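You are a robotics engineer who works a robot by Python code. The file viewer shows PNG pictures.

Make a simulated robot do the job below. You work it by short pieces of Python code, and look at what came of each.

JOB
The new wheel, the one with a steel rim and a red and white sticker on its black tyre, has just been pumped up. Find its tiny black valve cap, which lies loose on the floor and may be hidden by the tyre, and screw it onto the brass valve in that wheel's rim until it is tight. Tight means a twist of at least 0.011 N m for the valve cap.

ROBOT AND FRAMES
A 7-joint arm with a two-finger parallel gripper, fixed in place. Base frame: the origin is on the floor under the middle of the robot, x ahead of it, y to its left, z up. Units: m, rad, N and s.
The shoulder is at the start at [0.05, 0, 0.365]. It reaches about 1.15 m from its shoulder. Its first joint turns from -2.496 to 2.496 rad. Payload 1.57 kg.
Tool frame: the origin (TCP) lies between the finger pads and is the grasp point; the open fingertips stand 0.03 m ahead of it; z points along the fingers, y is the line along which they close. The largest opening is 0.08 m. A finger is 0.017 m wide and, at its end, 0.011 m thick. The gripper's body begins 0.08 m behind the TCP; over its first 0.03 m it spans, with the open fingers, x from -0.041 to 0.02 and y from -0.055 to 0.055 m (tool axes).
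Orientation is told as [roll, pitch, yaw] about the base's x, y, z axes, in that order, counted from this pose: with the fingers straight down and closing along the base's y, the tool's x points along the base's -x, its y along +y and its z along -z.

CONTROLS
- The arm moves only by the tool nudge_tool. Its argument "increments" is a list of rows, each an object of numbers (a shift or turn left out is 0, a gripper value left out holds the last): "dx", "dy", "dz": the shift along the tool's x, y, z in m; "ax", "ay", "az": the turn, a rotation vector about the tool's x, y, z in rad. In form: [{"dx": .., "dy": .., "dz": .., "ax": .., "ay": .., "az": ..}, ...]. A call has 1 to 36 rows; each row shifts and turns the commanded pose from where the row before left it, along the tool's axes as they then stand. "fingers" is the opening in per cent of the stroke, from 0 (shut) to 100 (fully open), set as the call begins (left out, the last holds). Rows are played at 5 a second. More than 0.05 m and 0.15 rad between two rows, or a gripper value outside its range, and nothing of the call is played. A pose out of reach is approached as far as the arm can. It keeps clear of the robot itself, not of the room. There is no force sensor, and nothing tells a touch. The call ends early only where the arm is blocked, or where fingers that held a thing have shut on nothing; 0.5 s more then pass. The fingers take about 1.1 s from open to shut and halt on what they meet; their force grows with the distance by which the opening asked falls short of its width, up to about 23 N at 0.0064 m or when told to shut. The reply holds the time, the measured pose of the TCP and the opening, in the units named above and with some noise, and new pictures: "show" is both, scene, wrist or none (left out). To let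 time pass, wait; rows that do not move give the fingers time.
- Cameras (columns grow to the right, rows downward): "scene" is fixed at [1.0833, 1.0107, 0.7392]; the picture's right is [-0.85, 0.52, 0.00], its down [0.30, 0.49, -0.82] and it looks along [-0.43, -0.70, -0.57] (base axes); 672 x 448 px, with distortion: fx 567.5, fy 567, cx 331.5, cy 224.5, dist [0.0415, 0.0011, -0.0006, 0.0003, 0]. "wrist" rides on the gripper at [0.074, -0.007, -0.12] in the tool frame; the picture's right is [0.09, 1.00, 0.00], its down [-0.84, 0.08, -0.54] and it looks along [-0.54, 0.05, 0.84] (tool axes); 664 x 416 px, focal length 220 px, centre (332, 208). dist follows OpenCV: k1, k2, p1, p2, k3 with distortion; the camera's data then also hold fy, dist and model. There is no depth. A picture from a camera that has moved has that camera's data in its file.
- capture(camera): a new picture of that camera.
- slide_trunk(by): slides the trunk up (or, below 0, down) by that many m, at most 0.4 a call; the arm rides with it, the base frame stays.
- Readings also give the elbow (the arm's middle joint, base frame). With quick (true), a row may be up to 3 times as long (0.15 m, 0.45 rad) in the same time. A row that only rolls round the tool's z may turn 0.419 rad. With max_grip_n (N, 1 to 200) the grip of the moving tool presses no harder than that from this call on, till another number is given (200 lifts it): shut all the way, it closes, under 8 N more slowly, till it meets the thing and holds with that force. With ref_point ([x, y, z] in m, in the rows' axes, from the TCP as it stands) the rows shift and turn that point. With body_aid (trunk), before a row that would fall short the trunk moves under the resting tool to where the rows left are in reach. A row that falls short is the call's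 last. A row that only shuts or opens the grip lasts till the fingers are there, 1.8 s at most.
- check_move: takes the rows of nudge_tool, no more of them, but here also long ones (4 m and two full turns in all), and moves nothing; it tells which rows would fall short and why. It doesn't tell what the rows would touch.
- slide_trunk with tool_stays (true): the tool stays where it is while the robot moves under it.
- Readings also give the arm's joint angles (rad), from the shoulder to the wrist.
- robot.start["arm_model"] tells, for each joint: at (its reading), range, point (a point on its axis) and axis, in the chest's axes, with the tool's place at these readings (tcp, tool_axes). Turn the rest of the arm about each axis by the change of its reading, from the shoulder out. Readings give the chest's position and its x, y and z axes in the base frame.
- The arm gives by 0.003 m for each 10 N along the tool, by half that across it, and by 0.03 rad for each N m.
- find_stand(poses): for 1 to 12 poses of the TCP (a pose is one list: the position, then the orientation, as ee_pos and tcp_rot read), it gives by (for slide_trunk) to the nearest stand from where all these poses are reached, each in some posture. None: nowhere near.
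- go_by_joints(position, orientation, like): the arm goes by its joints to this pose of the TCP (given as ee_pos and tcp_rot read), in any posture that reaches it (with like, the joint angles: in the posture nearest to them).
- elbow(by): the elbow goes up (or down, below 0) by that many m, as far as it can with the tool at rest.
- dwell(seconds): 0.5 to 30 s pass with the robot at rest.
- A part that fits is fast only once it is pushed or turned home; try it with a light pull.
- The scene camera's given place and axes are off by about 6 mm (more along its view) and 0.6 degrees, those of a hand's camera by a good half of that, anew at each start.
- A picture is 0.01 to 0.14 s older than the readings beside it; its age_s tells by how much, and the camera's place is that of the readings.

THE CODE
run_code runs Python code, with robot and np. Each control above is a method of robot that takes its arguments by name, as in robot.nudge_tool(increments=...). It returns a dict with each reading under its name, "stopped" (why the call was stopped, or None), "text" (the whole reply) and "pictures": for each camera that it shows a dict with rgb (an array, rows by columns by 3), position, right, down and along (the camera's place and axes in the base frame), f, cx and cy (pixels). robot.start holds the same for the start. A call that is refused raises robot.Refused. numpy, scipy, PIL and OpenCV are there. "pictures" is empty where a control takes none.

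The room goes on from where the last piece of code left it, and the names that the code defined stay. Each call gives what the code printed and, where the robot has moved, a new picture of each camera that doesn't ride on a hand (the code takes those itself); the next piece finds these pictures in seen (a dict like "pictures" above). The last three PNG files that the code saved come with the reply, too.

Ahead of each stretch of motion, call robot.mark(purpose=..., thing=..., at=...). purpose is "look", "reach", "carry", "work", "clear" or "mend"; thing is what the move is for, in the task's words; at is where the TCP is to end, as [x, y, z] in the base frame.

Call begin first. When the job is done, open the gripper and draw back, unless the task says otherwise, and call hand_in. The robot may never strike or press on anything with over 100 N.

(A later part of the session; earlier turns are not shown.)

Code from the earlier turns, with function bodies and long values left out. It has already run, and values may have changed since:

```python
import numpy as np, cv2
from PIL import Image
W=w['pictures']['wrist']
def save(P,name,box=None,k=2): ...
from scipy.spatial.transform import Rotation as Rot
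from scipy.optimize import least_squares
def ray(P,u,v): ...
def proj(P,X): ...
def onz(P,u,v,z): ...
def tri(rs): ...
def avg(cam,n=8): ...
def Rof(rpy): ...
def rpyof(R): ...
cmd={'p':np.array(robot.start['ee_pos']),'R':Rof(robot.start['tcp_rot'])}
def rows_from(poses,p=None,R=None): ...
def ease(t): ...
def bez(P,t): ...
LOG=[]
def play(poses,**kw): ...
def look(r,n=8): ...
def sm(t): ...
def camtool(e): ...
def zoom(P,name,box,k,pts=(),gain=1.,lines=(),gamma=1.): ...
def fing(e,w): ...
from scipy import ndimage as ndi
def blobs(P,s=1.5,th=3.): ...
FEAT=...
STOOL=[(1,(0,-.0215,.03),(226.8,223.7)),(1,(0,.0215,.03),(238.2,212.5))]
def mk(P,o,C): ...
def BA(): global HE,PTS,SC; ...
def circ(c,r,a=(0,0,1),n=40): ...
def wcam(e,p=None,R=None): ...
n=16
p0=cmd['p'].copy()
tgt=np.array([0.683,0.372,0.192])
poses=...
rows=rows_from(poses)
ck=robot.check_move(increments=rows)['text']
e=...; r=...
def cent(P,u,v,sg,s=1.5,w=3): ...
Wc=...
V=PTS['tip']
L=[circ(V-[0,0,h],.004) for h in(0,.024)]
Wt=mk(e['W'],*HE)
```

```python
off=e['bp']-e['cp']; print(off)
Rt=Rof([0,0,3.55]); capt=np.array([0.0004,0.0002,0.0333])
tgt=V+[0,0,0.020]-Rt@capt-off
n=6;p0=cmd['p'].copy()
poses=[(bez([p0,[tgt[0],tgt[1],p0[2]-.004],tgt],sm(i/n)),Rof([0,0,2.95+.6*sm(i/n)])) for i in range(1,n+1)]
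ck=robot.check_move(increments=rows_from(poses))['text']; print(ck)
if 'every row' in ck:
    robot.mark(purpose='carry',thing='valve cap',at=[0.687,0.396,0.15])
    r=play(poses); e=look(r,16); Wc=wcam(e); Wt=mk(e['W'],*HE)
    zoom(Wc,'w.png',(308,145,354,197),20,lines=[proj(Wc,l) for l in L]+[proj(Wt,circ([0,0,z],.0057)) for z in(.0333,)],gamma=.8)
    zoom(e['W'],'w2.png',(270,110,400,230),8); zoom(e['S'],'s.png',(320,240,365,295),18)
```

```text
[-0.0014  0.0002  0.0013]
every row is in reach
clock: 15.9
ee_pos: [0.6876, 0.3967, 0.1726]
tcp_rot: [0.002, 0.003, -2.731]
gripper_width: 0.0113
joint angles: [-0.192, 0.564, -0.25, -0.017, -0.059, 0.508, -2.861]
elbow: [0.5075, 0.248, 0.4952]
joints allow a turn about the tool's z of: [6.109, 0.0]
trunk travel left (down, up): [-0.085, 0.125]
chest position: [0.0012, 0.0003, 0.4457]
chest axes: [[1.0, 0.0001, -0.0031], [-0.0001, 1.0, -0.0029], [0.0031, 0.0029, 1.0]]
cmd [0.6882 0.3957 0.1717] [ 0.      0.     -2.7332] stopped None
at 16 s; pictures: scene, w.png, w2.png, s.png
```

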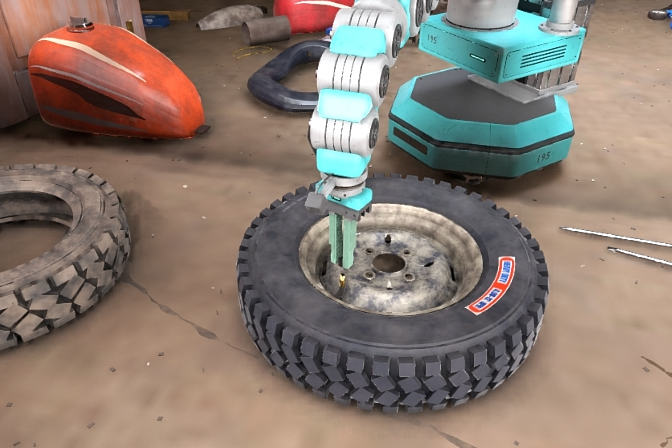

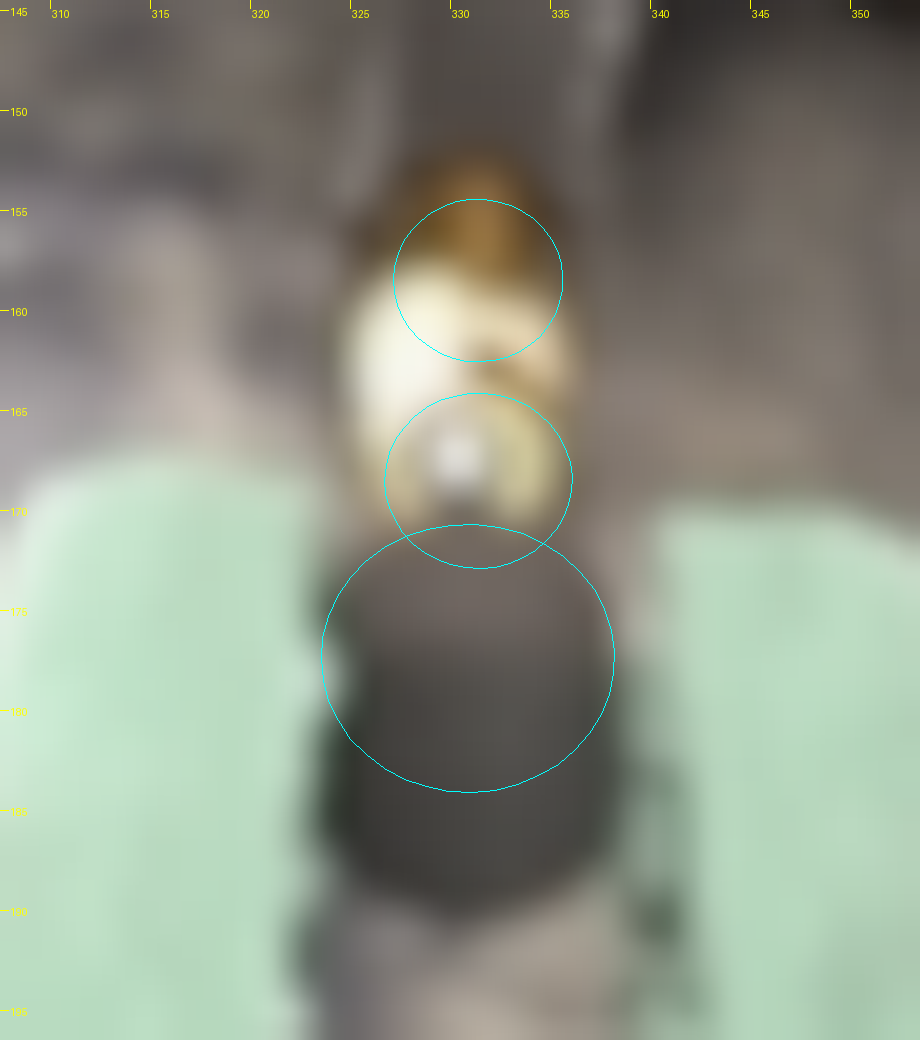

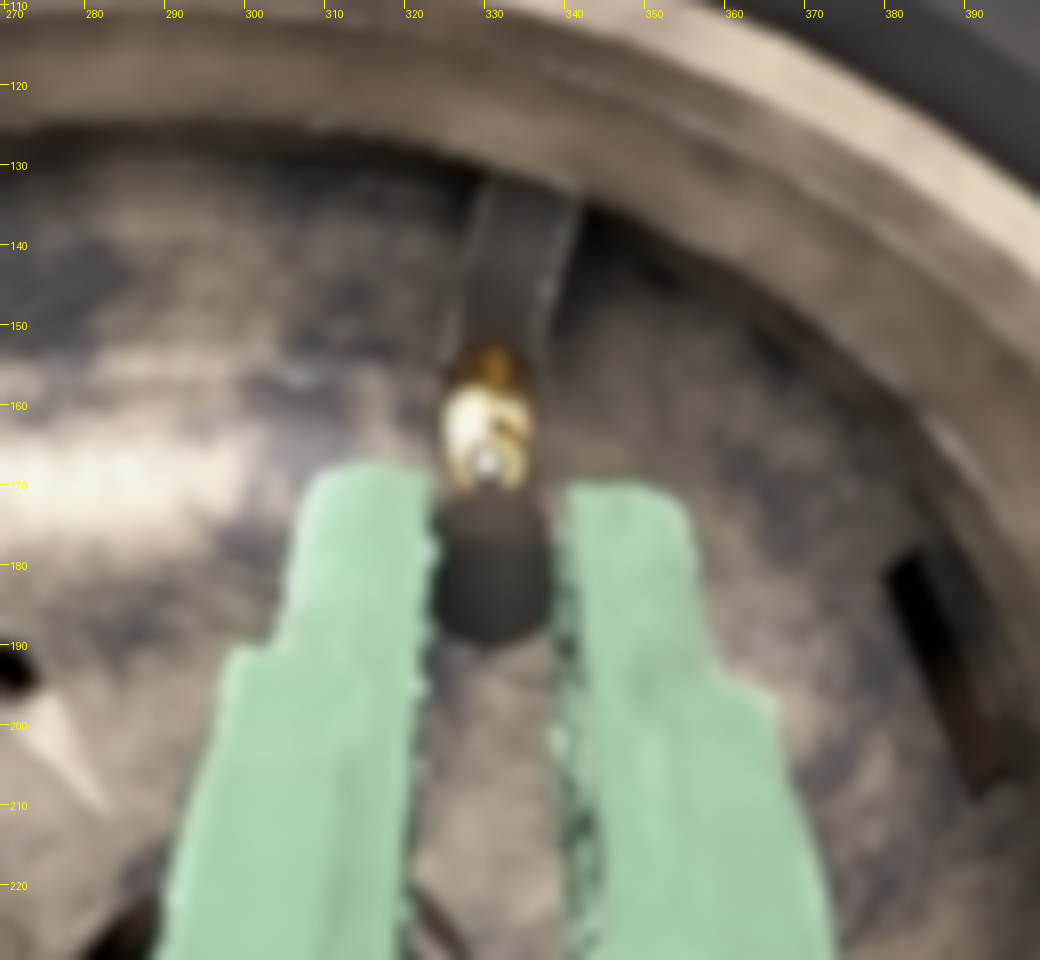

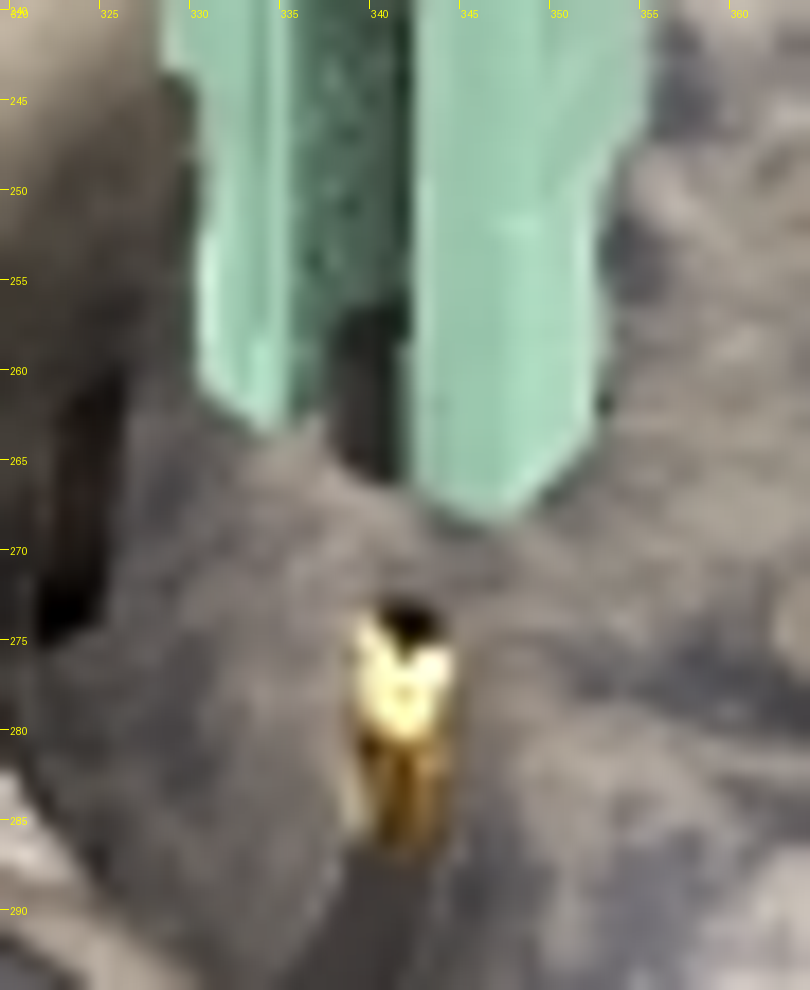

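```python
def prof(P,v0,v1,u0,u1,f):
    a=P['rgbf'][v0:v1,u0:u1].mean(0); return np.round(f(a),0)
green=lambda a:a[:,1]-a[:,0]; lum=lambda a:a.mean(1); yel=lambda a:a[:,0]-a[:,2]
np.set_printoptions(linewidth=200)
print(np.arange(326,357))
print(prof(e['S'],255,260,326,357,green)); print(prof(e['S'],255,260,326,357,lum)); print(prof(e['S'],263,265,326,357,lum))
for v0,v1 in((275,278),(278,281),(281,286)):
    y=prof(e['S'],v0,v1,336,349,yel); y=np.clip(y-15,0,None); print(y,(y*np.arange(336,349)).sum()/y.sum())
for v0,v1 in((154,157),(159,162),(162,165),(165,169)):
    y=prof(e['W'],v0,v1,322,340,yel); y=np.clip(y-15,0,None); print(y,(y*np.arange(322,340)).sum()/y.sum())
FEAT['tip'][1][5]=(330.4,167.6); FEAT['tip'][1]['S']=(342.0,274.1)
STOOL.append((5,(0.0003,0,.0333),(341.45,264.3)))
s=BA(); V=PTS['tip']; print(V, e['bR'].T@(V-e['bp']))
def rel(e,uvw,duv):
    Wt=mk(W,*HE)
    f=lambda d:np.r_[proj(Wt,d)[0]-uvw,(proj(SC,e['bp']+e['bR']@d)-proj(SC,e['bp']+e['bR']@capt))[0]-duv]
    s=least_squares(f,[0,0,.05]); return s.x,s.fun
print(rel(e,(330.4,167.6),(0.55,9.8)))
zoom(e['Sc'],'s.png',(326,250,356,290),25,proj(SC,fing({'p':e['bp'],'R':e['bR']},.0113)),lines=[proj(SC,circ(e['bp']+e['bR']@[0,0,z],.0057)) for z in(.0333,.0203)]+[proj(SC,circ(V,.004))],gamma=.8)
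```

```text
[326 327 328 329 330 331 332 333 334 335 336 337 338 339 340 341 342 343 344 345 346 347 348 349 350 351 352 353 354 355 356]
[-4. -4. -4. -0. 12. 29. 41. 44. 44. 40. 34. 26. 18. 12.  8.  9. 19. 32. 40. 44. 45. 45. 46. 45. 44. 41. 31. 16.  3. -4. -6.]
[ 48.  55.  66.  69.  87. 210. 189. 175. 171. 180. 122.  97.  76.  61.  55.  43.  71. 183. 175. 174. 173. 174. 187. 195. 193. 194. 203. 152. 109. 107. 115.]
[ 36.  93.  95.  90.  88.  87.  94. 109. 152. 153. 132. 139.  83.  51.  46.  39.  91. 169. 165. 175. 175. 176. 188. 195. 194. 196. 180. 118. 132. 141. 142.]
[ 0.  2.  8. 21. 37. 39. 34. 23. 23. 15.  8.  4.  3.] 341.84331797235023
[ 2.  5. 12. 26. 48. 56. 62. 52. 39. 18.  7.  5.  6.] 341.8757396449704
[ 0.  2.  9. 21. 37. 52. 62. 60. 39. 13.  0.  0.  0.] 341.8033898305085
[ 0.  0.  0.  1.  5. 13. 22. 35. 49. 59. 57. 42. 23.  8.  1.  0.  0.  0.] 330.93333333333334
[ 0.  0.  4. 11. 16. 16. 15. 20. 30. 41. 46. 45. 41. 32. 20.  8.  2.  0.] 331.5648414985591
[ 0.  0.  2.  6.  7.  2.  0.  4. 17. 34. 47. 54. 53. 45. 30. 14.  5.  3.] 333.07120743034056
[ 1.  2.  6. 13. 20. 23. 19. 11.  6. 11. 26. 42. 47. 36. 20.  9.  6.  6.] 331.7138157894737
rms 0.6564032962410336 max 3.533290771911847 
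he [-0.0005  0.0015 -0.0025 -0.0012 -0.0059 -0.0018] 
scene [-0.001   0.0036 -0.0019  0.0015 -0.0022  0.0002] 
off [-0.0005  0.0003  0.0014  0.0003  0.0001 -0.0009]
[ 0.6537 -0.2308  0.2639] [0.0012 0.0011 0.0011]
[0.7601 0.0941 0.1122] [-0.0002 -0.0011  2.1774]
[0.7635 0.1003 0.0373] [ 0.0019 -0.0021  2.1765]
[0.7636 0.1004 0.0331] [ 0.0016 -0.0019  2.1761]
[0.6818 0.3724 0.1932] [0.0021 0.001  2.9516]
[0.6876 0.3959 0.1728] [ 0.0011  0.0033 -2.732 ]
[0.6872 0.3962 0.119 ] [-0.0004 -0.0005  0.0538]
(array([-0.0009, -0.0004,  0.0551]), array([ 0.0183, -0.018 ,  0.0474, -0.0175]))
at 16 s; pictures: s.png
```

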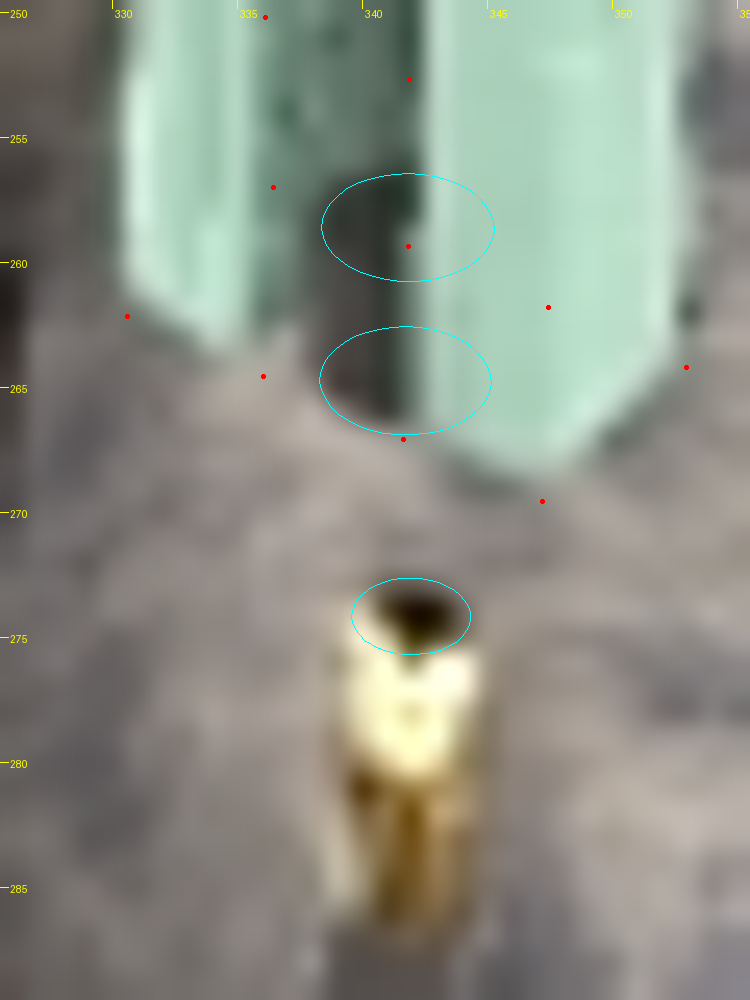

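```python
p0=cmd['p'].copy(); R=cmd['R']
poses=[(p0+R@d,R) for d in([-.0006,-.0003,.006],[-.0009,-.0004,.013],[-.0009,-.0004,.0175],[-.0009,-.0004,.0195])]
r=play(poses); e=look(r,16); Wc=wcam(e); Wt=mk(e['W'],*HE)
def views(e):
    Wt=mk(e['W'],*HE)
    a=zoom(Wt,None,(308,145,354,197),16,proj(Wt,[[0,0,z] for z in(.0203,.0333,.045,.06)]),gamma=.8)
    b=zoom(e['S'],None,(322,246,362,298),16,gamma=.8)
    im=Image.new('RGB',(a.width+b.width,a.height)); im.paste(a,(0,0)); im.paste(b,(a.width,0)); im.save('v.png')
views(e)
print(np.arange(326,357)); print(prof(e['S'],263,268,326,357,green)); print(prof(e['S'],263,268,326,357,lum)); print(prof(e['S'],271,274,326,357,lum))
```

```text
clock: 17.2
ee_pos: [0.6863, 0.3968, 0.1528]
tcp_rot: [0.002, 0.001, -2.732]
gripper_width: 0.0113
joint angles: [-0.234, 0.565, -0.222, -0.005, -0.056, 0.492, -2.871]
elbow: [0.5045, 0.2498, 0.486]
joints allow a turn about the tool's z of: [6.109, 0.0]
trunk travel left (down, up): [-0.08, 0.13]
chest position: [0.0014, 0.0012, 0.4433]
chest axes: [[1.0, -0.0003, -0.0031], [0.0002, 1.0, -0.0029], [0.0031, 0.0029, 1.0]]
cmd [0.6872 0.3957 0.1522] [ 0.      0.     -2.7332] stopped None
[326 327 328 329 330 331 332 333 334 335 336 337 338 339 340 341 342 343 344 345 346 347 348 349 350 351 352 353 354 355 356]
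[-5. -5. -4. -0. 10. 26. 39. 44. 43. 39. 31. 22. 16. 11.  9. 11. 21. 33. 41. 44. 46. 46. 47. 46. 44. 40. 29. 12. -1. -6. -7.]
[ 43.  84.  81.  71.  84. 179. 198. 181. 170. 186. 104.  61.  57.  42.  34.  26.  54. 186. 176. 173. 174. 177. 186. 195. 191. 191. 203. 120. 112. 125. 128.]
[ 78.  86.  84.  80.  93. 104. 122. 150. 147. 167. 114. 105.  82.  52.  46.  39.  93. 173. 168. 174. 175. 179. 187. 193. 187. 191. 184. 127. 121. 123. 120.]
at 17 s; pictures: scene, v.png
```

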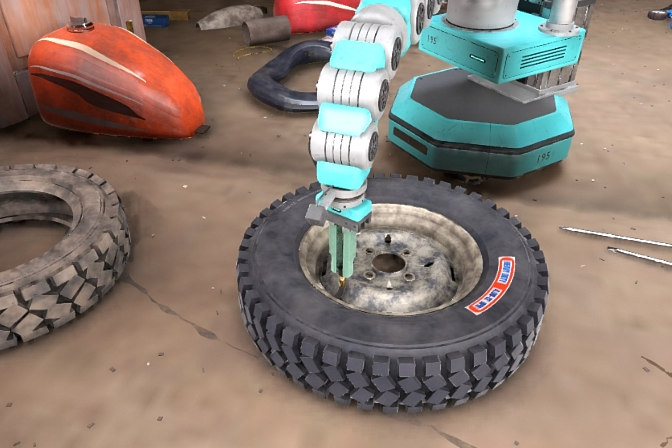

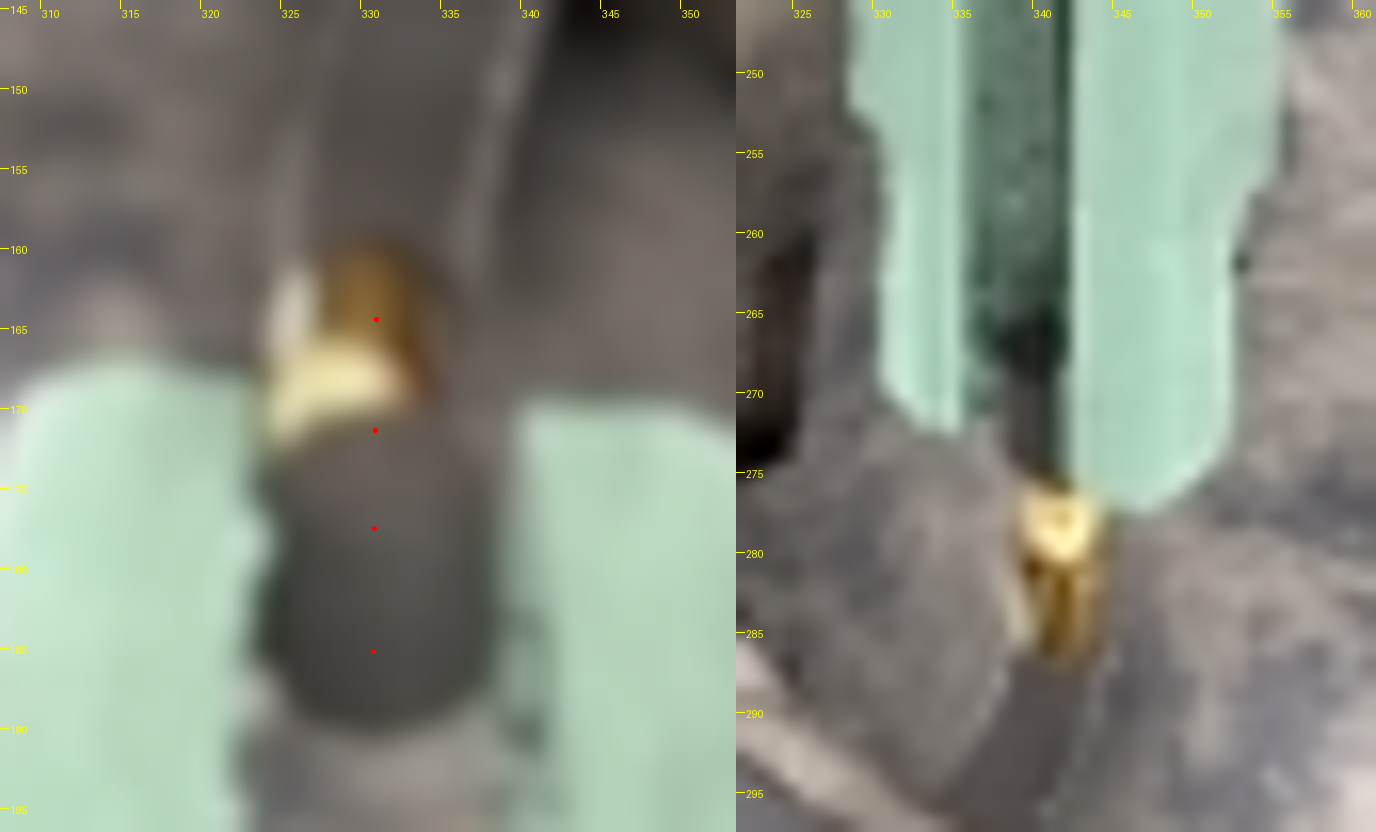

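```python
KW=np.array([[W['f'],0,W['cx']],[0,W['f'],W['cy']],[0,0,1]])
MASK=np.full((416,664),255,np.uint8)
cv2.fillPoly(MASK,[np.array([(100,416),(150,335),(195,266),(262,258),(288,185),(298,158),(364,160),(376,195),(402,266),(475,282),(515,355),(550,416)],np.int32)],0)
def Cof(P): return np.stack([P['right'],P['down'],P['along']],1)
def Hz(P,z):
    C=Cof(P); return KW@C.T@np.c_[[1,0,0],[0,1,0],np.array([0,0,z])-P['position']]
def prep(P):
    g=np.log(P['rgbf'].mean(2)+15); g=g-ndi.gaussian_filter(g,5); return np.clip(128+g*200,0,255).astype(np.uint8)
def track(A,B,pts,guess=None,z=.11):
    H=Hz(B,z)@np.linalg.inv(Hz(A,z)); a=prep(A)
    b=cv2.warpPerspective(prep(B),H,(664,416),flags=cv2.INTER_CUBIC|cv2.WARP_INVERSE_MAP,borderValue=128)
    p=pts.astype(np.float32).reshape(-1,1,2)
    g=p.copy() if guess is None else cv2.perspectiveTransform(guess.reshape(-1,1,2),np.linalg.inv(H)).astype(np.float32)
    q,st,er=cv2.calcOpticalFlowPyrLK(a,b,p,g,winSize=(13,13),maxLevel=2 if guess is None else 1,flags=cv2.OPTFLOW_USE_INITIAL_FLOW,criteria=(3,50,.001))
    ncc=np.array([np.corrcoef(cv2.getRectSubPix(a,(13,13),tuple(map(float,x[0]))).ravel(),cv2.getRectSubPix(b,(13,13),tuple(map(float,np.clip(y[0],0,[663,415])))).ravel()+np.random.rand(169)*.01)[0,1] for x,y in zip(p,q)])
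    q=cv2.perspectiveTransform(q.astype(float),H)[:,0]
    ok=(st[:,0]==1)&(ncc>.85)&(q[:,0]>8)&(q[:,0]<655)&(q[:,1]>8)&(q[:,1]<407)
    ok[ok]&=MASK[q[ok,1].astype(int),q[ok,0].astype(int)]>0
    return q,ok
A=LOG[5]['Wc']; B=LOG[4]['Wc']
pts=cv2.goodFeaturesToTrack(prep(A),500,.01,6,mask=MASK,blockSize=5)[:,0].astype(float)
q,ok=track(A,B,pts); pts,q=pts[ok],q[ok]
def moved(P,x,c=None):
    Q=Rot.from_rotvec(x[3:]).as_matrix(); return mk(P,P['position']+x[:3],Q@Cof(P))
def dirs(P,uv):
    d=np.c_[(uv-[P['cx'],P['cy']])/P['f'],np.ones(len(uv))]@Cof(P).T; return d/np.linalg.norm(d,axis=1)[:,None]
def epi(x):
    B2=moved(B,x); n=np.cross(B2['position']-A['position'],dirs(A,pts)); n/=np.linalg.norm(n,axis=1)[:,None]
    return np.r_[(n*dirs(B2,q)).sum(1)*220/.25,x[:3]/.0005,x[3:]/.0015]
s=least_squares(epi,np.zeros(6),loss='soft_l1',x_scale=.001); print(len(pts),s.x,np.median(abs(s.fun)))
B=moved(B,s.x); g=abs(s.fun[:-6])<2
MX=np.array([tri([ray(A,*a),ray(B,*b)])[0] for a,b in zip(pts,q)]); g&=(MX[:,2]>-.02)&(MX[:,2]<.2); MX=MX[g]; MP=pts[g]
MX=A['position']+dirs(A,MP)*np.linalg.norm(MX-A['position'],axis=1)[:,None]
print(len(MX),np.percentile(MX[:,2],[5,25,50,75,95]))
def locate(e):
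    p,R=e['p'],e['R']
    for it in range(2):
        B=wcam(e,p,R); q,ok=track(A,B,MP,proj(B,MX))
        f=lambda x:np.r_[(proj(wcam(e,p+x[:3],Rot.from_rotvec(x[3:]).as_matrix()@R),MX[ok])-q[ok]).ravel()/.25,x[:3]/.001,x[3:]/.003]
        s=least_squares(f,np.zeros(6),loss='soft_l1',x_scale=.001); p,R=p+s.x[:3],Rot.from_rotvec(s.x[3:]).as_matrix()@R
    e['vp'],e['vR']=p,R
    print('n',ok.sum(),'med px',np.median(abs(s.fun))*.25,'tcp',p,rpyof(R),'tip in tool mm',1000*R.T@(V-p))
locate(LOG[5]); locate(e)
```

```text
139 [ 0.0001 -0.0001 -0.0006 -0.0013  0.0006 -0.0006] 1.307130891222399
86 [0.0621 0.0831 0.1056 0.1102 0.1257]
n 82 med px 0.010463293056957923 tcp [0.6876 0.3959 0.1728] [ 0.001   0.0033 -2.7321] tip in tool mm [-0.4213 -0.4855 53.7666]
n 74 med px 0.20224791727761726 tcp [0.6874 0.396  0.1534] [ 0.0023  0.0029 -2.733 ] tip in tool mm [-0.1323 -0.3446 34.4135]
at 17 s; pictures: none, as the robot has not moved
```

```python
p0=cmd['p'].copy(); R=cmd['R']
poses=[(p0+R@d,R) for d in([-.0005,-.0005,.001],[-.0005,-.0005,.003],[-.0005,-.0005,.0055])]
r=play(poses); e=look(r,16); views(e); locate(e)
def capedge(e):
    a=e['W']['rgbf'][164:196,329:333].mean((1,2)); print('cap column',np.round(a))
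capedge(LOG[-2]); capedge(e)
```

```text
clock: 18.0
ee_pos: [0.6878, 0.3967, 0.1501]
tcp_rot: [0.002, 0.003, -2.732]
gripper_width: 0.0113
joint angles: [-0.234, 0.567, -0.222, -0.005, -0.059, 0.489, -2.869]
elbow: [0.5073, 0.2523, 0.4823]
joints allow a turn about the tool's z of: [6.109, 0.0]
trunk travel left (down, up): [-0.08, 0.13]
chest position: [0.0012, 0.0011, 0.4435]
chest axes: [[1.0, 0.0, -0.0027], [0.0, 1.0, -0.0027], [0.0027, 0.0027, 1.0]]
cmd [0.6865 0.396  0.1467] [ 0.      0.     -2.7332] stopped None
n 74 med px 0.23696477232890345 tcp [0.6864 0.3967 0.1504] [ 0.0026  0.0061 -2.7329] tip in tool mm [ 0.4238  0.7036 31.4441]
cap column [ 72.  80. 106. 148. 178. 169. 123.  82.  73.  74.  74.  72.  70.  69.  65.  61.  58.  58.  57.  55.  53.  51.  50.  49.  48.  48.  61.  90. 110. 115. 111. 102.]
cap column [ 52.  52.  64.  93. 131. 147. 120.  83.  73.  74.  73.  72.  71.  72.  69.  63.  61.  60.  58.  55.  53.  51.  49.  49.  48.  49.  67.  99. 117. 115. 109. 105.]
at 18 s; pictures: scene, v.png
```

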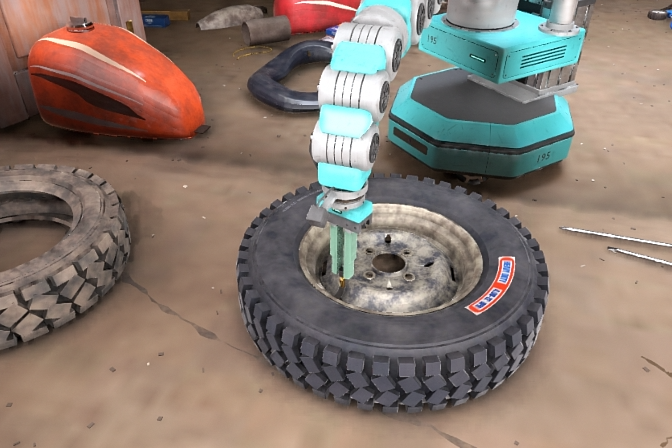

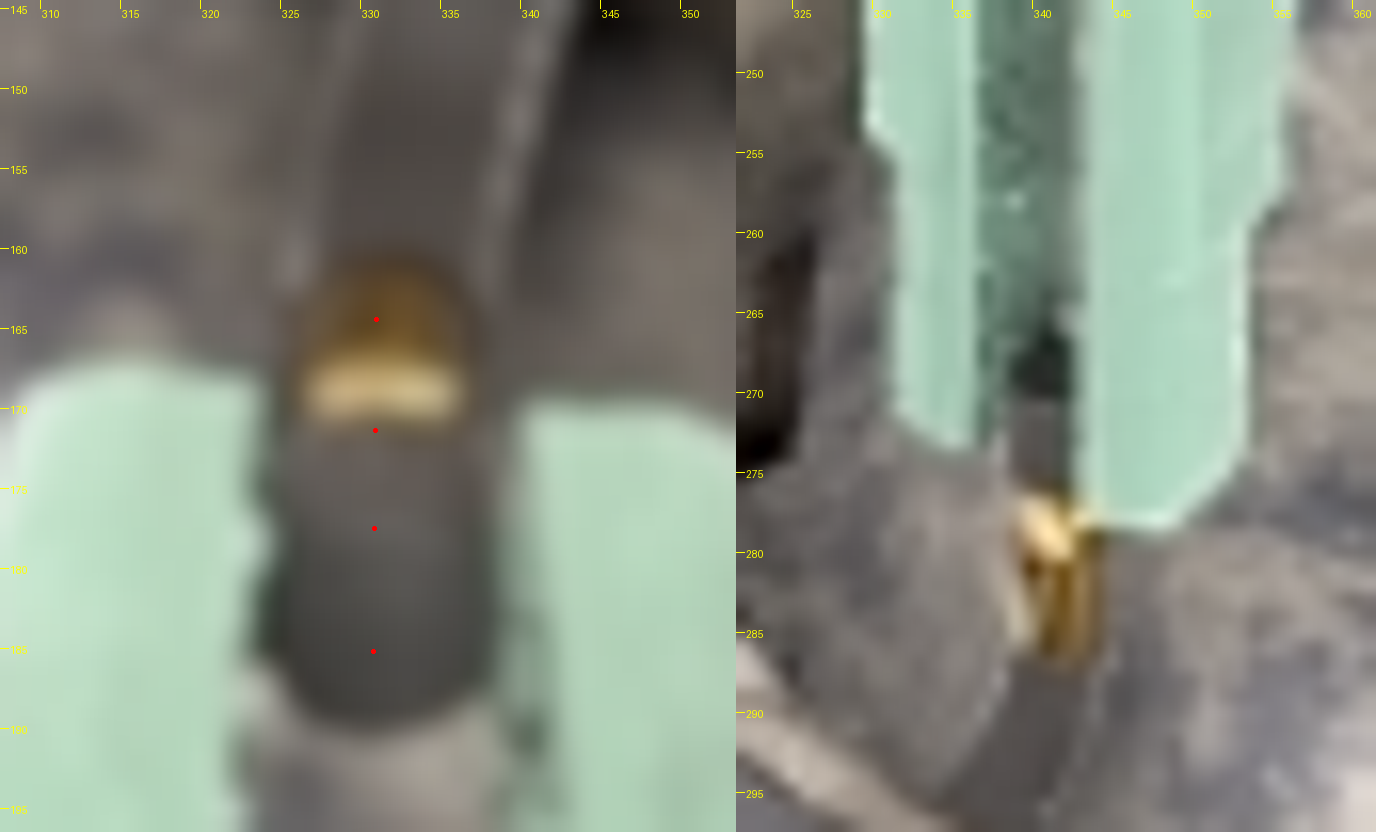

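```python
def turn(steps,shift=(0,0,0),**kw):
    p=cmd['p']+np.array(shift); R=cmd['R']; poses=[]
    for a in steps:
        R=R@Rot.from_rotvec([0,0,a]).as_matrix(); poses.append((p,R))
    rows=rows_from(poses)
    rows=[{k:v for k,v in r.items() if abs(v)>1e-9} or {'dz':0.} for r in rows]
    r=robot.nudge_tool(increments=rows,**kw); cmd['p'],cmd['R']=poses[-1]
    print(r['text']); print('cmd',cmd['p'],rpyof(cmd['R']),'stopped',r['stopped']); return r
robot.mark(purpose='work',thing='valve cap',at=[0.687,0.396,0.148])
r=turn([.14]+[.3]*7+[.15],shift=cmd['R']@[.0002,.0003,0])
e=look(r,16); views(e); locate(e); capedge(e)
```

```text
clock: 20.2
ee_pos: [0.6856, 0.3964, 0.1484]
tcp_rot: [-0.004, -0.002, 1.16]
gripper_width: 0.0113
joint angles: [-0.738, 0.543, 0.126, 0.037, 0.016, 0.454, -0.674]
elbow: [0.489, 0.2936, 0.5017]
joints allow a turn about the tool's z of: [3.665, -2.443]
trunk travel left (down, up): [-0.08, 0.13]
chest position: [0.0006, 0.0012, 0.4466]
chest axes: [[1.0, -0.0001, -0.0028], [0.0001, 1.0, -0.0033], [0.0028, 0.0033, 1.0]]
cmd [0.6868 0.3958 0.1467] [0.   0.   1.16] stopped None
n 28 med px 0.6809723497842839 tcp [0.6865 0.3966 0.1488] [0.0047 0.0102 1.1561] tip in tool mm [-0.2205 -0.9796 29.8143]
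cap column [58. 57. 58. 64. 66. 58. 48. 40. 36. 37. 36. 37. 53. 75. 83. 83. 82. 79. 76. 76. 76. 78. 80. 81. 82. 82. 87. 84. 62. 42. 38. 38.]
at 20 s; pictures: scene, v.png
```

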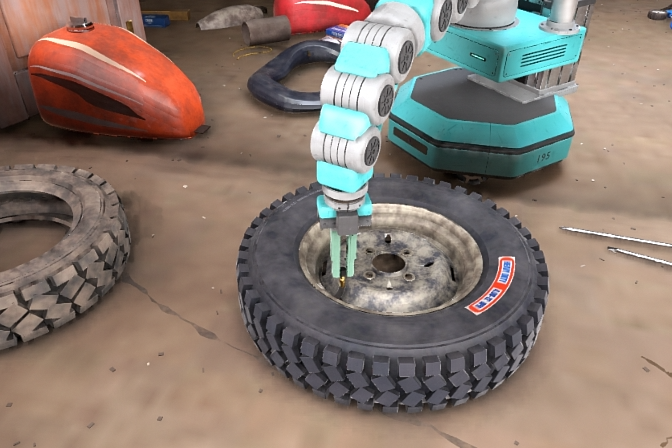

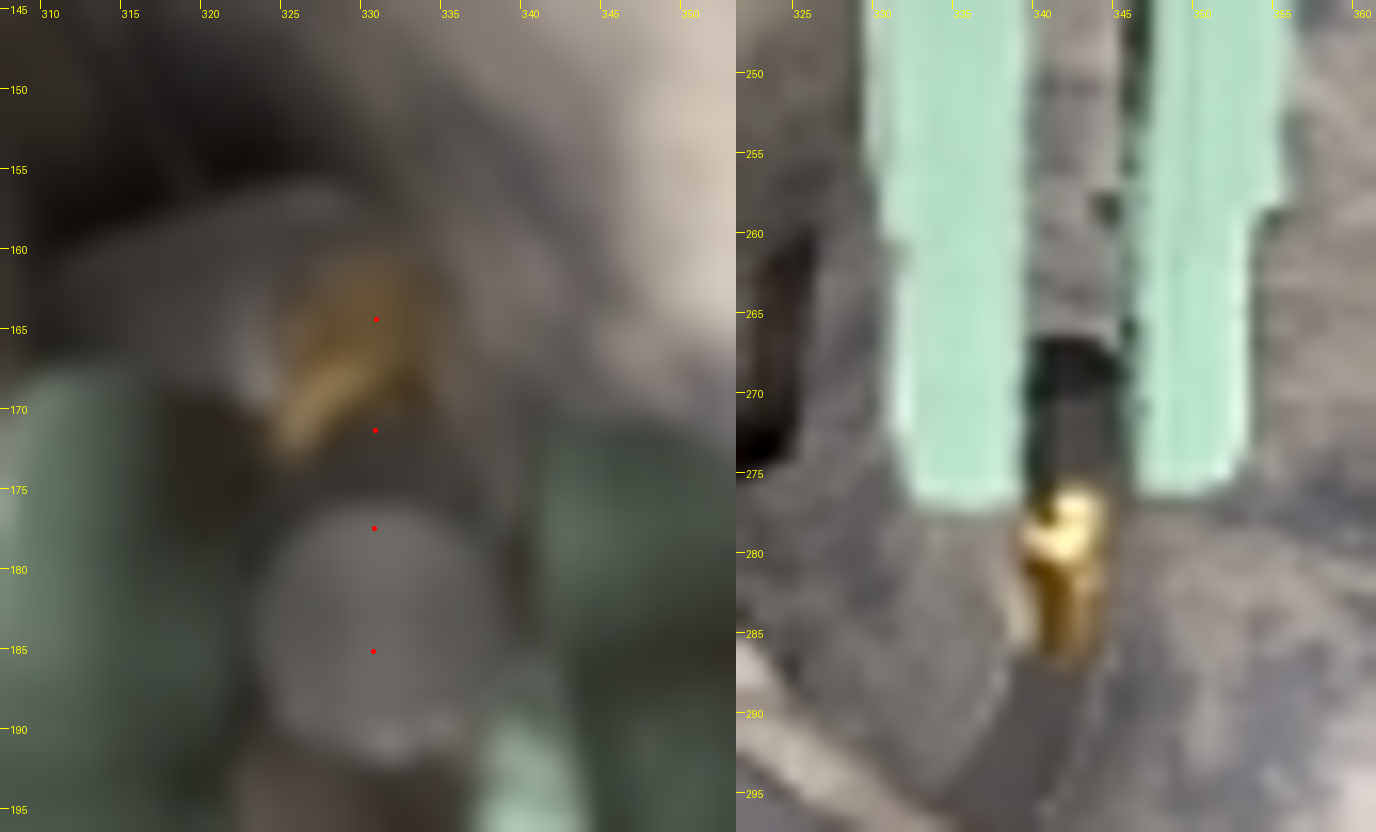

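```python
LOG[4]['vp'],LOG[4]['vR']=LOG[4]['bp'],LOG[4]['bR']
TR=[]
def addtracks(ref,others,n=350):
    Ar=wcam(LOG[ref],LOG[ref]['p'],LOG[ref]['R'])
    pts=cv2.goodFeaturesToTrack(prep(Ar),n,.01,7,mask=MASK,blockSize=5)[:,0].astype(float)
    X=np.array([onz(Ar,*p,.11) for p in pts]); pts=pts[np.hypot(X[:,0]-.575,X[:,1]-.375)<.29]
    T=[{ref:p} for p in pts]
    for j in others:
        q,ok=track(Ar,wcam(LOG[j]),pts,z=.105)
        for t,a,o in zip(T,q,ok):
            if o: t[j]=a
    for t in T:
        if len(t)<2: continue
        rs=[ray(wcam(LOG[j]),*uv) for j,uv in t.items()]
        if max(np.linalg.norm(np.cross(rs[0][1],r_[1])) for r_ in rs)<.12: continue
        X,er=tri(rs)
        if max(er)<.002 and 0.02<X[2]<.14: TR.append((X,t))
addtracks(5,[4,6,7,8]); addtracks(8,[4,5,6,7])
print(len(TR),{j:sum(j in t for X,t in TR) for j in range(4,9)})
from scipy.sparse import lil_matrix
def BA2(ids):
    n=len(ids); ob=[(ids.index(j),k,uv) for k,(X,t) in enumerate(TR) for j,uv in t.items() if j in ids]
    I=np.array([o[0] for o in ob]);Kk=np.array([o[1] for o in ob]);UV=np.array([o[2] for o in ob])
    X0=np.array([X for X,t in TR])
    def un(x):
        t=HE[0]+x[:3]; C=Rot.from_rotvec(x[3:6]).as_matrix()@HE[1]
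        y=x[6:6+6*n].reshape(n,6)
        P=np.array([LOG[j]['p'] for j in ids])+y[:,:3]; R=Rot.from_rotvec(y[:,3:]).as_matrix()@np.array([LOG[j]['R'] for j in ids])
        return t,C,P,R,X0+x[6+6*n:].reshape(-1,3),y
    def res(x):
        t,C,P,R,X,y=un(x); O=P+R@t; CC=R@C
        c=np.einsum('ni,nij->nj',X[Kk]-O[I],CC[I]); uv=c[:,:2]/c[:,2:]*W['f']+[W['cx'],W['cy']]
        r=(uv-UV).ravel()/.3; r=np.sign(r)*np.sqrt(np.log1p(r*r))
        return np.r_[r,x[:3]/.001,x[3:6]/.003,(y/np.array([.0007]*3+[.0015]*3)).ravel()]
    s=least_squares(res,np.zeros(6+6*n+X0.size),x_scale=.001,max_nfev=40)
    t,C,P,R,X,y=un(s.x); print('med',np.median(abs(s.fun))*.3,'he',s.x[:6])
    for j,p,r_ in zip(ids,P,R):
        LOG[j]['vp'],LOG[j]['vR']=p,r_; LOG[j]['Wv']=mk(LOG[j]['W'],p+r_@t,r_@C); print(j,p,rpyof(r_),'-cmd',1000*(p-LOG[j]['cp']))
    return t,C
HE2=BA2([4,5,6,7,8])
ims=[]
for j in range(4,9):
    P=LOG[j]['Wv']; u,v=proj(P,V-[0,0,.01])[0].round().astype(int)
    ims.append(zoom(P,None,(u-12,v-16,u+12,v+24),12,lines=[proj(P,circ(V-[0,0,h],.004)) for h in(0,.0255)],gamma=.7))
im=Image.new('RGB',(sum(i.width for i in ims),ims[0].height))
for k,i in enumerate(ims): im.paste(i,(k*i.width,0))
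im.save('m.png')
ims=[zoom(LOG[j]['S'],None,(330,254,354,292),14,gamma=.7) for j in range(5,9)]
im=Image.new('RGB',(sum(i.width for i in ims),ims[0].height))
for k,i in enumerate(ims): im.paste(i,(k*i.width,0))
im.save('m2.png')
print(np.round(e['S']['rgbf'][263:290,336:349].mean(2)).astype(int))
```

```text
129 {4: 88, 5: 103, 6: 101, 7: 99, 8: 75}
med 0.0676100017991641 he [ 0.0003 -0.0002 -0.     -0.0008  0.0024  0.0002]
4 [0.6814 0.3725 0.1927] [0.0023 0.0012 2.9525] -cmd [-1.5627  0.4774  0.6554]
5 [0.6876 0.3966 0.1727] [ 0.0017  0.0028 -2.7304] -cmd [-0.5973  0.9091  0.9927]
6 [0.6875 0.3965 0.153 ] [ 0.0027  0.0005 -2.7323] -cmd [0.2982 0.8045 0.7835]
7 [0.6865 0.3972 0.1499] [ 0.0022  0.0036 -2.7323] -cmd [-0.0503  1.1662  3.2102]
8 [0.6856 0.3964 0.1487] [-0.0036 -0.0016  1.1595] -cmd [-1.2508  0.6104  2.0174]
[[190 195 195 172  94  88 100  97 102 112 110 153 196]
 [192 197 197 180 109  98  86  78  92 100  99 172 200]
 [193 200 198 178 113 113 113  99 102 109  97 175 199]
 [194 202 200 182 115 104 101 109 125 131  48 137 198]
 [193 200 200 177  67  23  22  23  45 107  71 139 199]
 [197 201 202 186  68  19  22  19  15  33  84 147 199]
 [196 199 202 166  48  19  24  22  18  23  65 155 201]
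 [193 196 201 147  29  16  30  28  35  41  88 165 204]
 [193 195 201 158  44  34  53  52  48  44  95 128 201]
 [195 198 202 175  61  35  52  51  49  42  83 149 202]
 [194 201 204 161  47  36  54  53  52  47  79 158 201]
 [195 202 207 148  34  37  55  52  54  50  76 164 201]
 [196 202 208 152  36  35  58  56  58  65  77 167 206]
 [206 211 214 173  51  31  96 112  83  69  76 143 175]
 [189 183 163 138  53  56 205 220 145  81  68  90  95]
 [122 126 120 110 104  59 171 202 147  82  82 102 109]
 [116 117 120 104 166 194 221 219 123  82  94 104 115]
 [106 119 122  96  99 159 216 171  97  77  92  97 102]
 [105 117 130 102  39  46 100 117 112  89  95  96 104]
 [100 108 133 130  73  38  57 136 119  90  98  98 114]
 [ 94  95 130 150 100  41  57 103  83  85  91  97 113]
 [ 95  96 104 158 119  42  60  98  80  89  95  93 102]
 [ 99  98  97 151 118  43  61  88  77  83  85  90  98]
 [106  97 109 109  83  45  63  76  66  92  77  86  90]
 [102  96 105  70  59  61  71  63  78 100  77  84  87]
 [ 97  96 120  65  57  56  58  61  86  74  71  77  86]
 [ 92 100  97  61  58  59  60  64  85  66  64  76  85]]
at 20 s; pictures: m.png, m2.png
```

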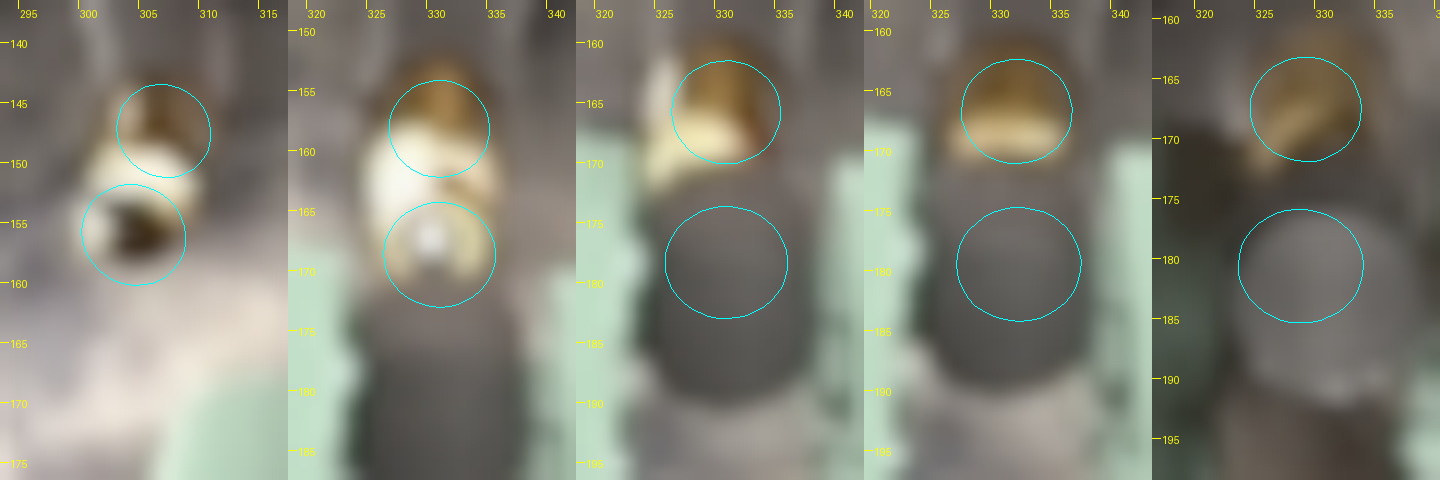

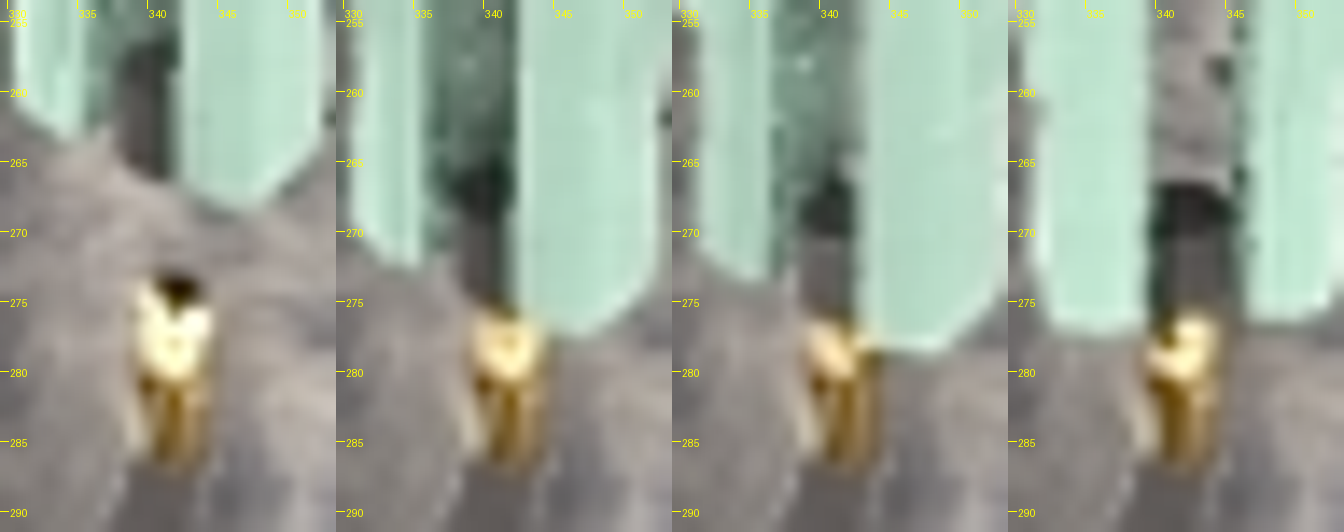

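```python
def edgepts(img,c,angs,r0,r1):
    out=[]
    for a in angs:
        rr=np.arange(r0,r1,.1); u=c[0]+rr*np.sin(a); v=c[1]-rr*np.cos(a)
        p=ndi.map_coordinates(img,[v,u],order=3); g=-np.gradient(ndi.gaussian_filter1d(p,5)); k=g.argmax(); out.append((u[k],v[k]))
    return np.array(out)
EP={}; ims=[]
for j,c0 in {4:(307,147),5:(330.8,157),6:(330,164.6),7:(331.6,165.5),8:(330.2,165.7)}.items():
    a=LOG[j]['W']['rgbf']; y=(a[...,0]-a[...,2])/(a.sum(2)+30)
    EP[j]=edgepts(y,c0,np.radians(np.arange(-75,76,15)),2.5,8)
    u,v=int(c0[0]),int(c0[1])
    ims.append(zoom({'rgb':np.repeat(y[...,None]*900,3,2)},None,(u-12,v-12,u+12,v+18),12,EP[j]))
im=Image.new('RGB',(sum(i.width for i in ims),ims[0].height))
for k,i in enumerate(ims): im.paste(i,(k*i.width,0))
im.save('m.png')
def f(x): return np.concatenate([[np.linalg.norm(onz(LOG[j]['Wv'],*p,x[2])[:2]-x[:2])-x[3] for p in E] for j,E in EP.items()])/.0003
s=least_squares(f,[.687,.396,.094,.0045],loss='soft_l1',x_scale=.001); print('base',s.x,np.std(s.fun)); VB=s.x[:3]
print('tip',tri([ray(LOG[4]['Wv'],304.7,155.5),ray(LOG[5]['Wv'],330.4,167.6),(VB,np.array([0,0,1.]))]), tri([ray(LOG[4]['Wv'],304.7,155.5),ray(LOG[5]['Wv'],330.4,167.6)]))
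print('scene proj of base',proj(SC,VB), proj(SC,[VB[0],VB[1],.118]))
g=e['W']['rgbf'].mean(2); E=edgepts(g,(331,184),np.radians([-60,-45,-30,-15,0,15,30,45,60,90,150,165,180,195,210,225,270]),5,10)
for z in(.128,.130,.132):
    X=np.array([onz(e['Wv'],*p,z) for p in E]); s=least_squares(lambda p:(np.hypot(X[:,0]-p[0],X[:,1]-p[1])-p[2])/.0003,[.687,.396,.006],loss='soft_l1',x_scale=.001)
    ct=np.r_[s.x[:2],z]; print(z,s.x,proj(SC,ct),'tool',1000*e['vR'].T@(ct-e['vp']))
for j in (5,6,7,8): print(j,'valve axis in tool',1000*LOG[j]['vR'].T@(np.r_[VB[:2],.118]-LOG[j]['vp']))
zoom(e['W'],'w.png',(308,150,354,200),20,E,gain=2)
```

```text
base [0.6868 0.3963 0.0876 0.0038] 2.267806878157752
tip (array([0.6867, 0.3965, 0.1158]), [np.float64(7.52332310434828e-05), np.float64(0.00013844446736663375), np.float64(0.0002111693420240221)]) (array([0.6867, 0.3966, 0.1156]), [np.float64(6.598468445494448e-06), np.float64(6.598468445539868e-06)])
scene proj of base [[342.0273 288.1161]] [[342.1971 274.5432]]
0.128 [0.6849 0.3953 0.0062] [[342.8795 269.293 ]] tool [ 1.2631  0.2135 20.6998]
0.13 [0.6846 0.3944 0.0061] [[342.7514 267.9935]] tool [ 2.2729  0.1222 18.6985]
0.132 [0.6843 0.3934 0.0061] [[342.6232 266.6931]] tool [ 3.2828  0.0309 16.6971]
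5 valve axis in tool [-1.0113 -0.0833 54.675 ]
6 valve axis in tool [-0.7547 -0.134  34.9679]
7 valve axis in tool [-0.1767  0.8624 31.8968]
8 valve axis in tool [-0.3179 -1.0513 30.707 ]
at 20 s; pictures: m.png, w.png
```

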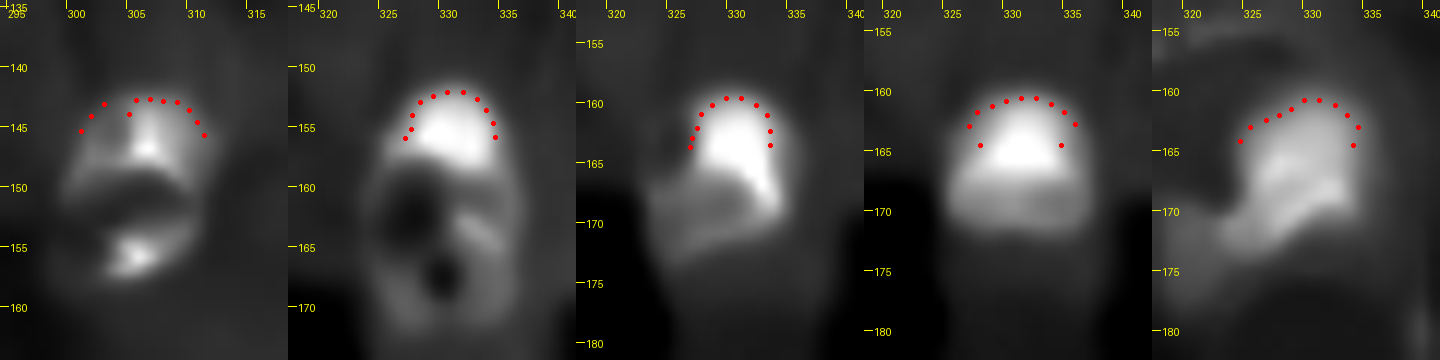

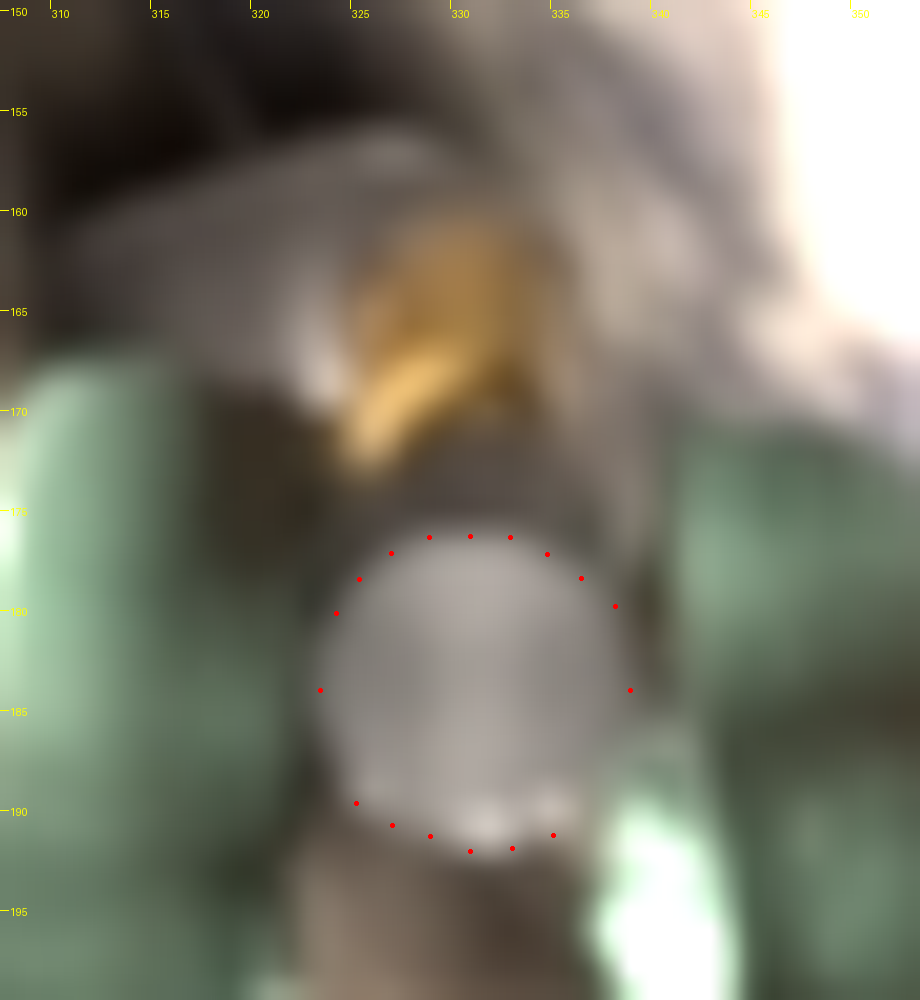

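```python
HE=HE2; V=np.array([0.6868,0.3964,0.117])
# local map from the present view for fine tracking
A=LOG[8]['Wv']; MP=cv2.goodFeaturesToTrack(prep(A),300,.01,7,mask=MASK,blockSize=5)[:,0].astype(float)
TX=np.array([tri([ray(LOG[j]['Wv'],*uv) for j,uv in t.items()])[0] for X,t in TR if 8 in t]); MP=np.array([t[8] for X,t in TR if 8 in t])
MX=A['position']+dirs(A,MP)*np.linalg.norm(TX-A['position'],axis=1)[:,None]
robot.mark(purpose='mend',thing='valve cap',at=[0.6875,0.3975,0.1475])
p0=cmd['p'].copy(); R=cmd['R']
r=play([(p0+np.array([.0019,.0011,0])*k,R) for k in(.33,.67,1)])
e=look(r,16); views(e); locate(e); capedge(e)
print(np.round(e['S']['rgbf'][263:283,336:349].mean(2)).astype(int))
```

```text
clock: 21.1
ee_pos: [0.6874, 0.3978, 0.1485]
tcp_rot: [0.0, 0.003, 1.162]
gripper_width: 0.0113
joint angles: [-0.735, 0.55, 0.122, 0.024, 0.019, 0.464, -0.674]
elbow: [0.4884, 0.2941, 0.4978]
joints allow a turn about the tool's z of: [3.665, -2.443]
trunk travel left (down, up): [-0.08, 0.13]
chest position: [0.0005, 0.0011, 0.4466]
chest axes: [[1.0, -0.0001, -0.0027], [0.0001, 1.0, -0.0032], [0.0027, 0.0032, 1.0]]
cmd [0.6887 0.3969 0.1467] [0.   0.   1.16] stopped None
n 72 med px 0.09345330307965583 tcp [0.6868 0.3975 0.1486] [-0.002   0.0027  1.1612] tip in tool mm [ 0.9015 -0.4075 31.6033]
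cap column [ 62.  63.  74.  94. 107.  98.  75.  52.  42.  41.  40.  40.  54.  76.  85.  84.  84.  81.  78.  77.  78.  80.  82.  83.  84.  84.  86.  81.  64.  54.  54.  56.]
[[195 203 207 175  81  89 100  96 101  85  43 140 203]
 [198 201 203 157  84 100  86  79  91  64  47 144 204]
 [198 199 206 174 100 114 111  97  97  69  48 143 203]
 [199 196 205 170 102 100 102 108 117  94  49 143 201]
 [198 196 204 172 110  92  90  90  99  71  64 148 200]
 [198 195 207 156  42  22  23  24  38  52  77 155 201]
 [198 193 210 154  31  22  24  23  18  32  71 157 202]
 [196 190 207 139  28  23  24  24  16  16  77 158 203]
 [200 198 209 134  33  32  38  42  41  31  98 177 203]
 [196 198 210 138  39  52  63  57  45  36 102 186 202]
 [195 196 209 140  42  52  63  58  47  44 109 193 201]
 [194 193 206 138  44  53  63  59  48  40 106 188 200]
 [193 192 208 141  46  53  62  57  50  52 141 190 200]
 [195 194 209 149  48  50  58  53  55  61 108 204 208]
 [200 199 211 155  55  46  97  96 103  86  87 143 148]
 [156 137 136 119  56  38 146 190 149  88  90 102 111]
 [114 113 115 103  74  80 209 214 120  84  95 107 117]
 [106 117 119  99  60  88 206 158  90  79  94  99 103]
 [107 120 128 102  41  41  96 111 105  88  95  95 103]
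 [ 99 111 130 128  73  39  56 128 110  87  96  96 112]]
at 21 s; pictures: scene, v.png
```

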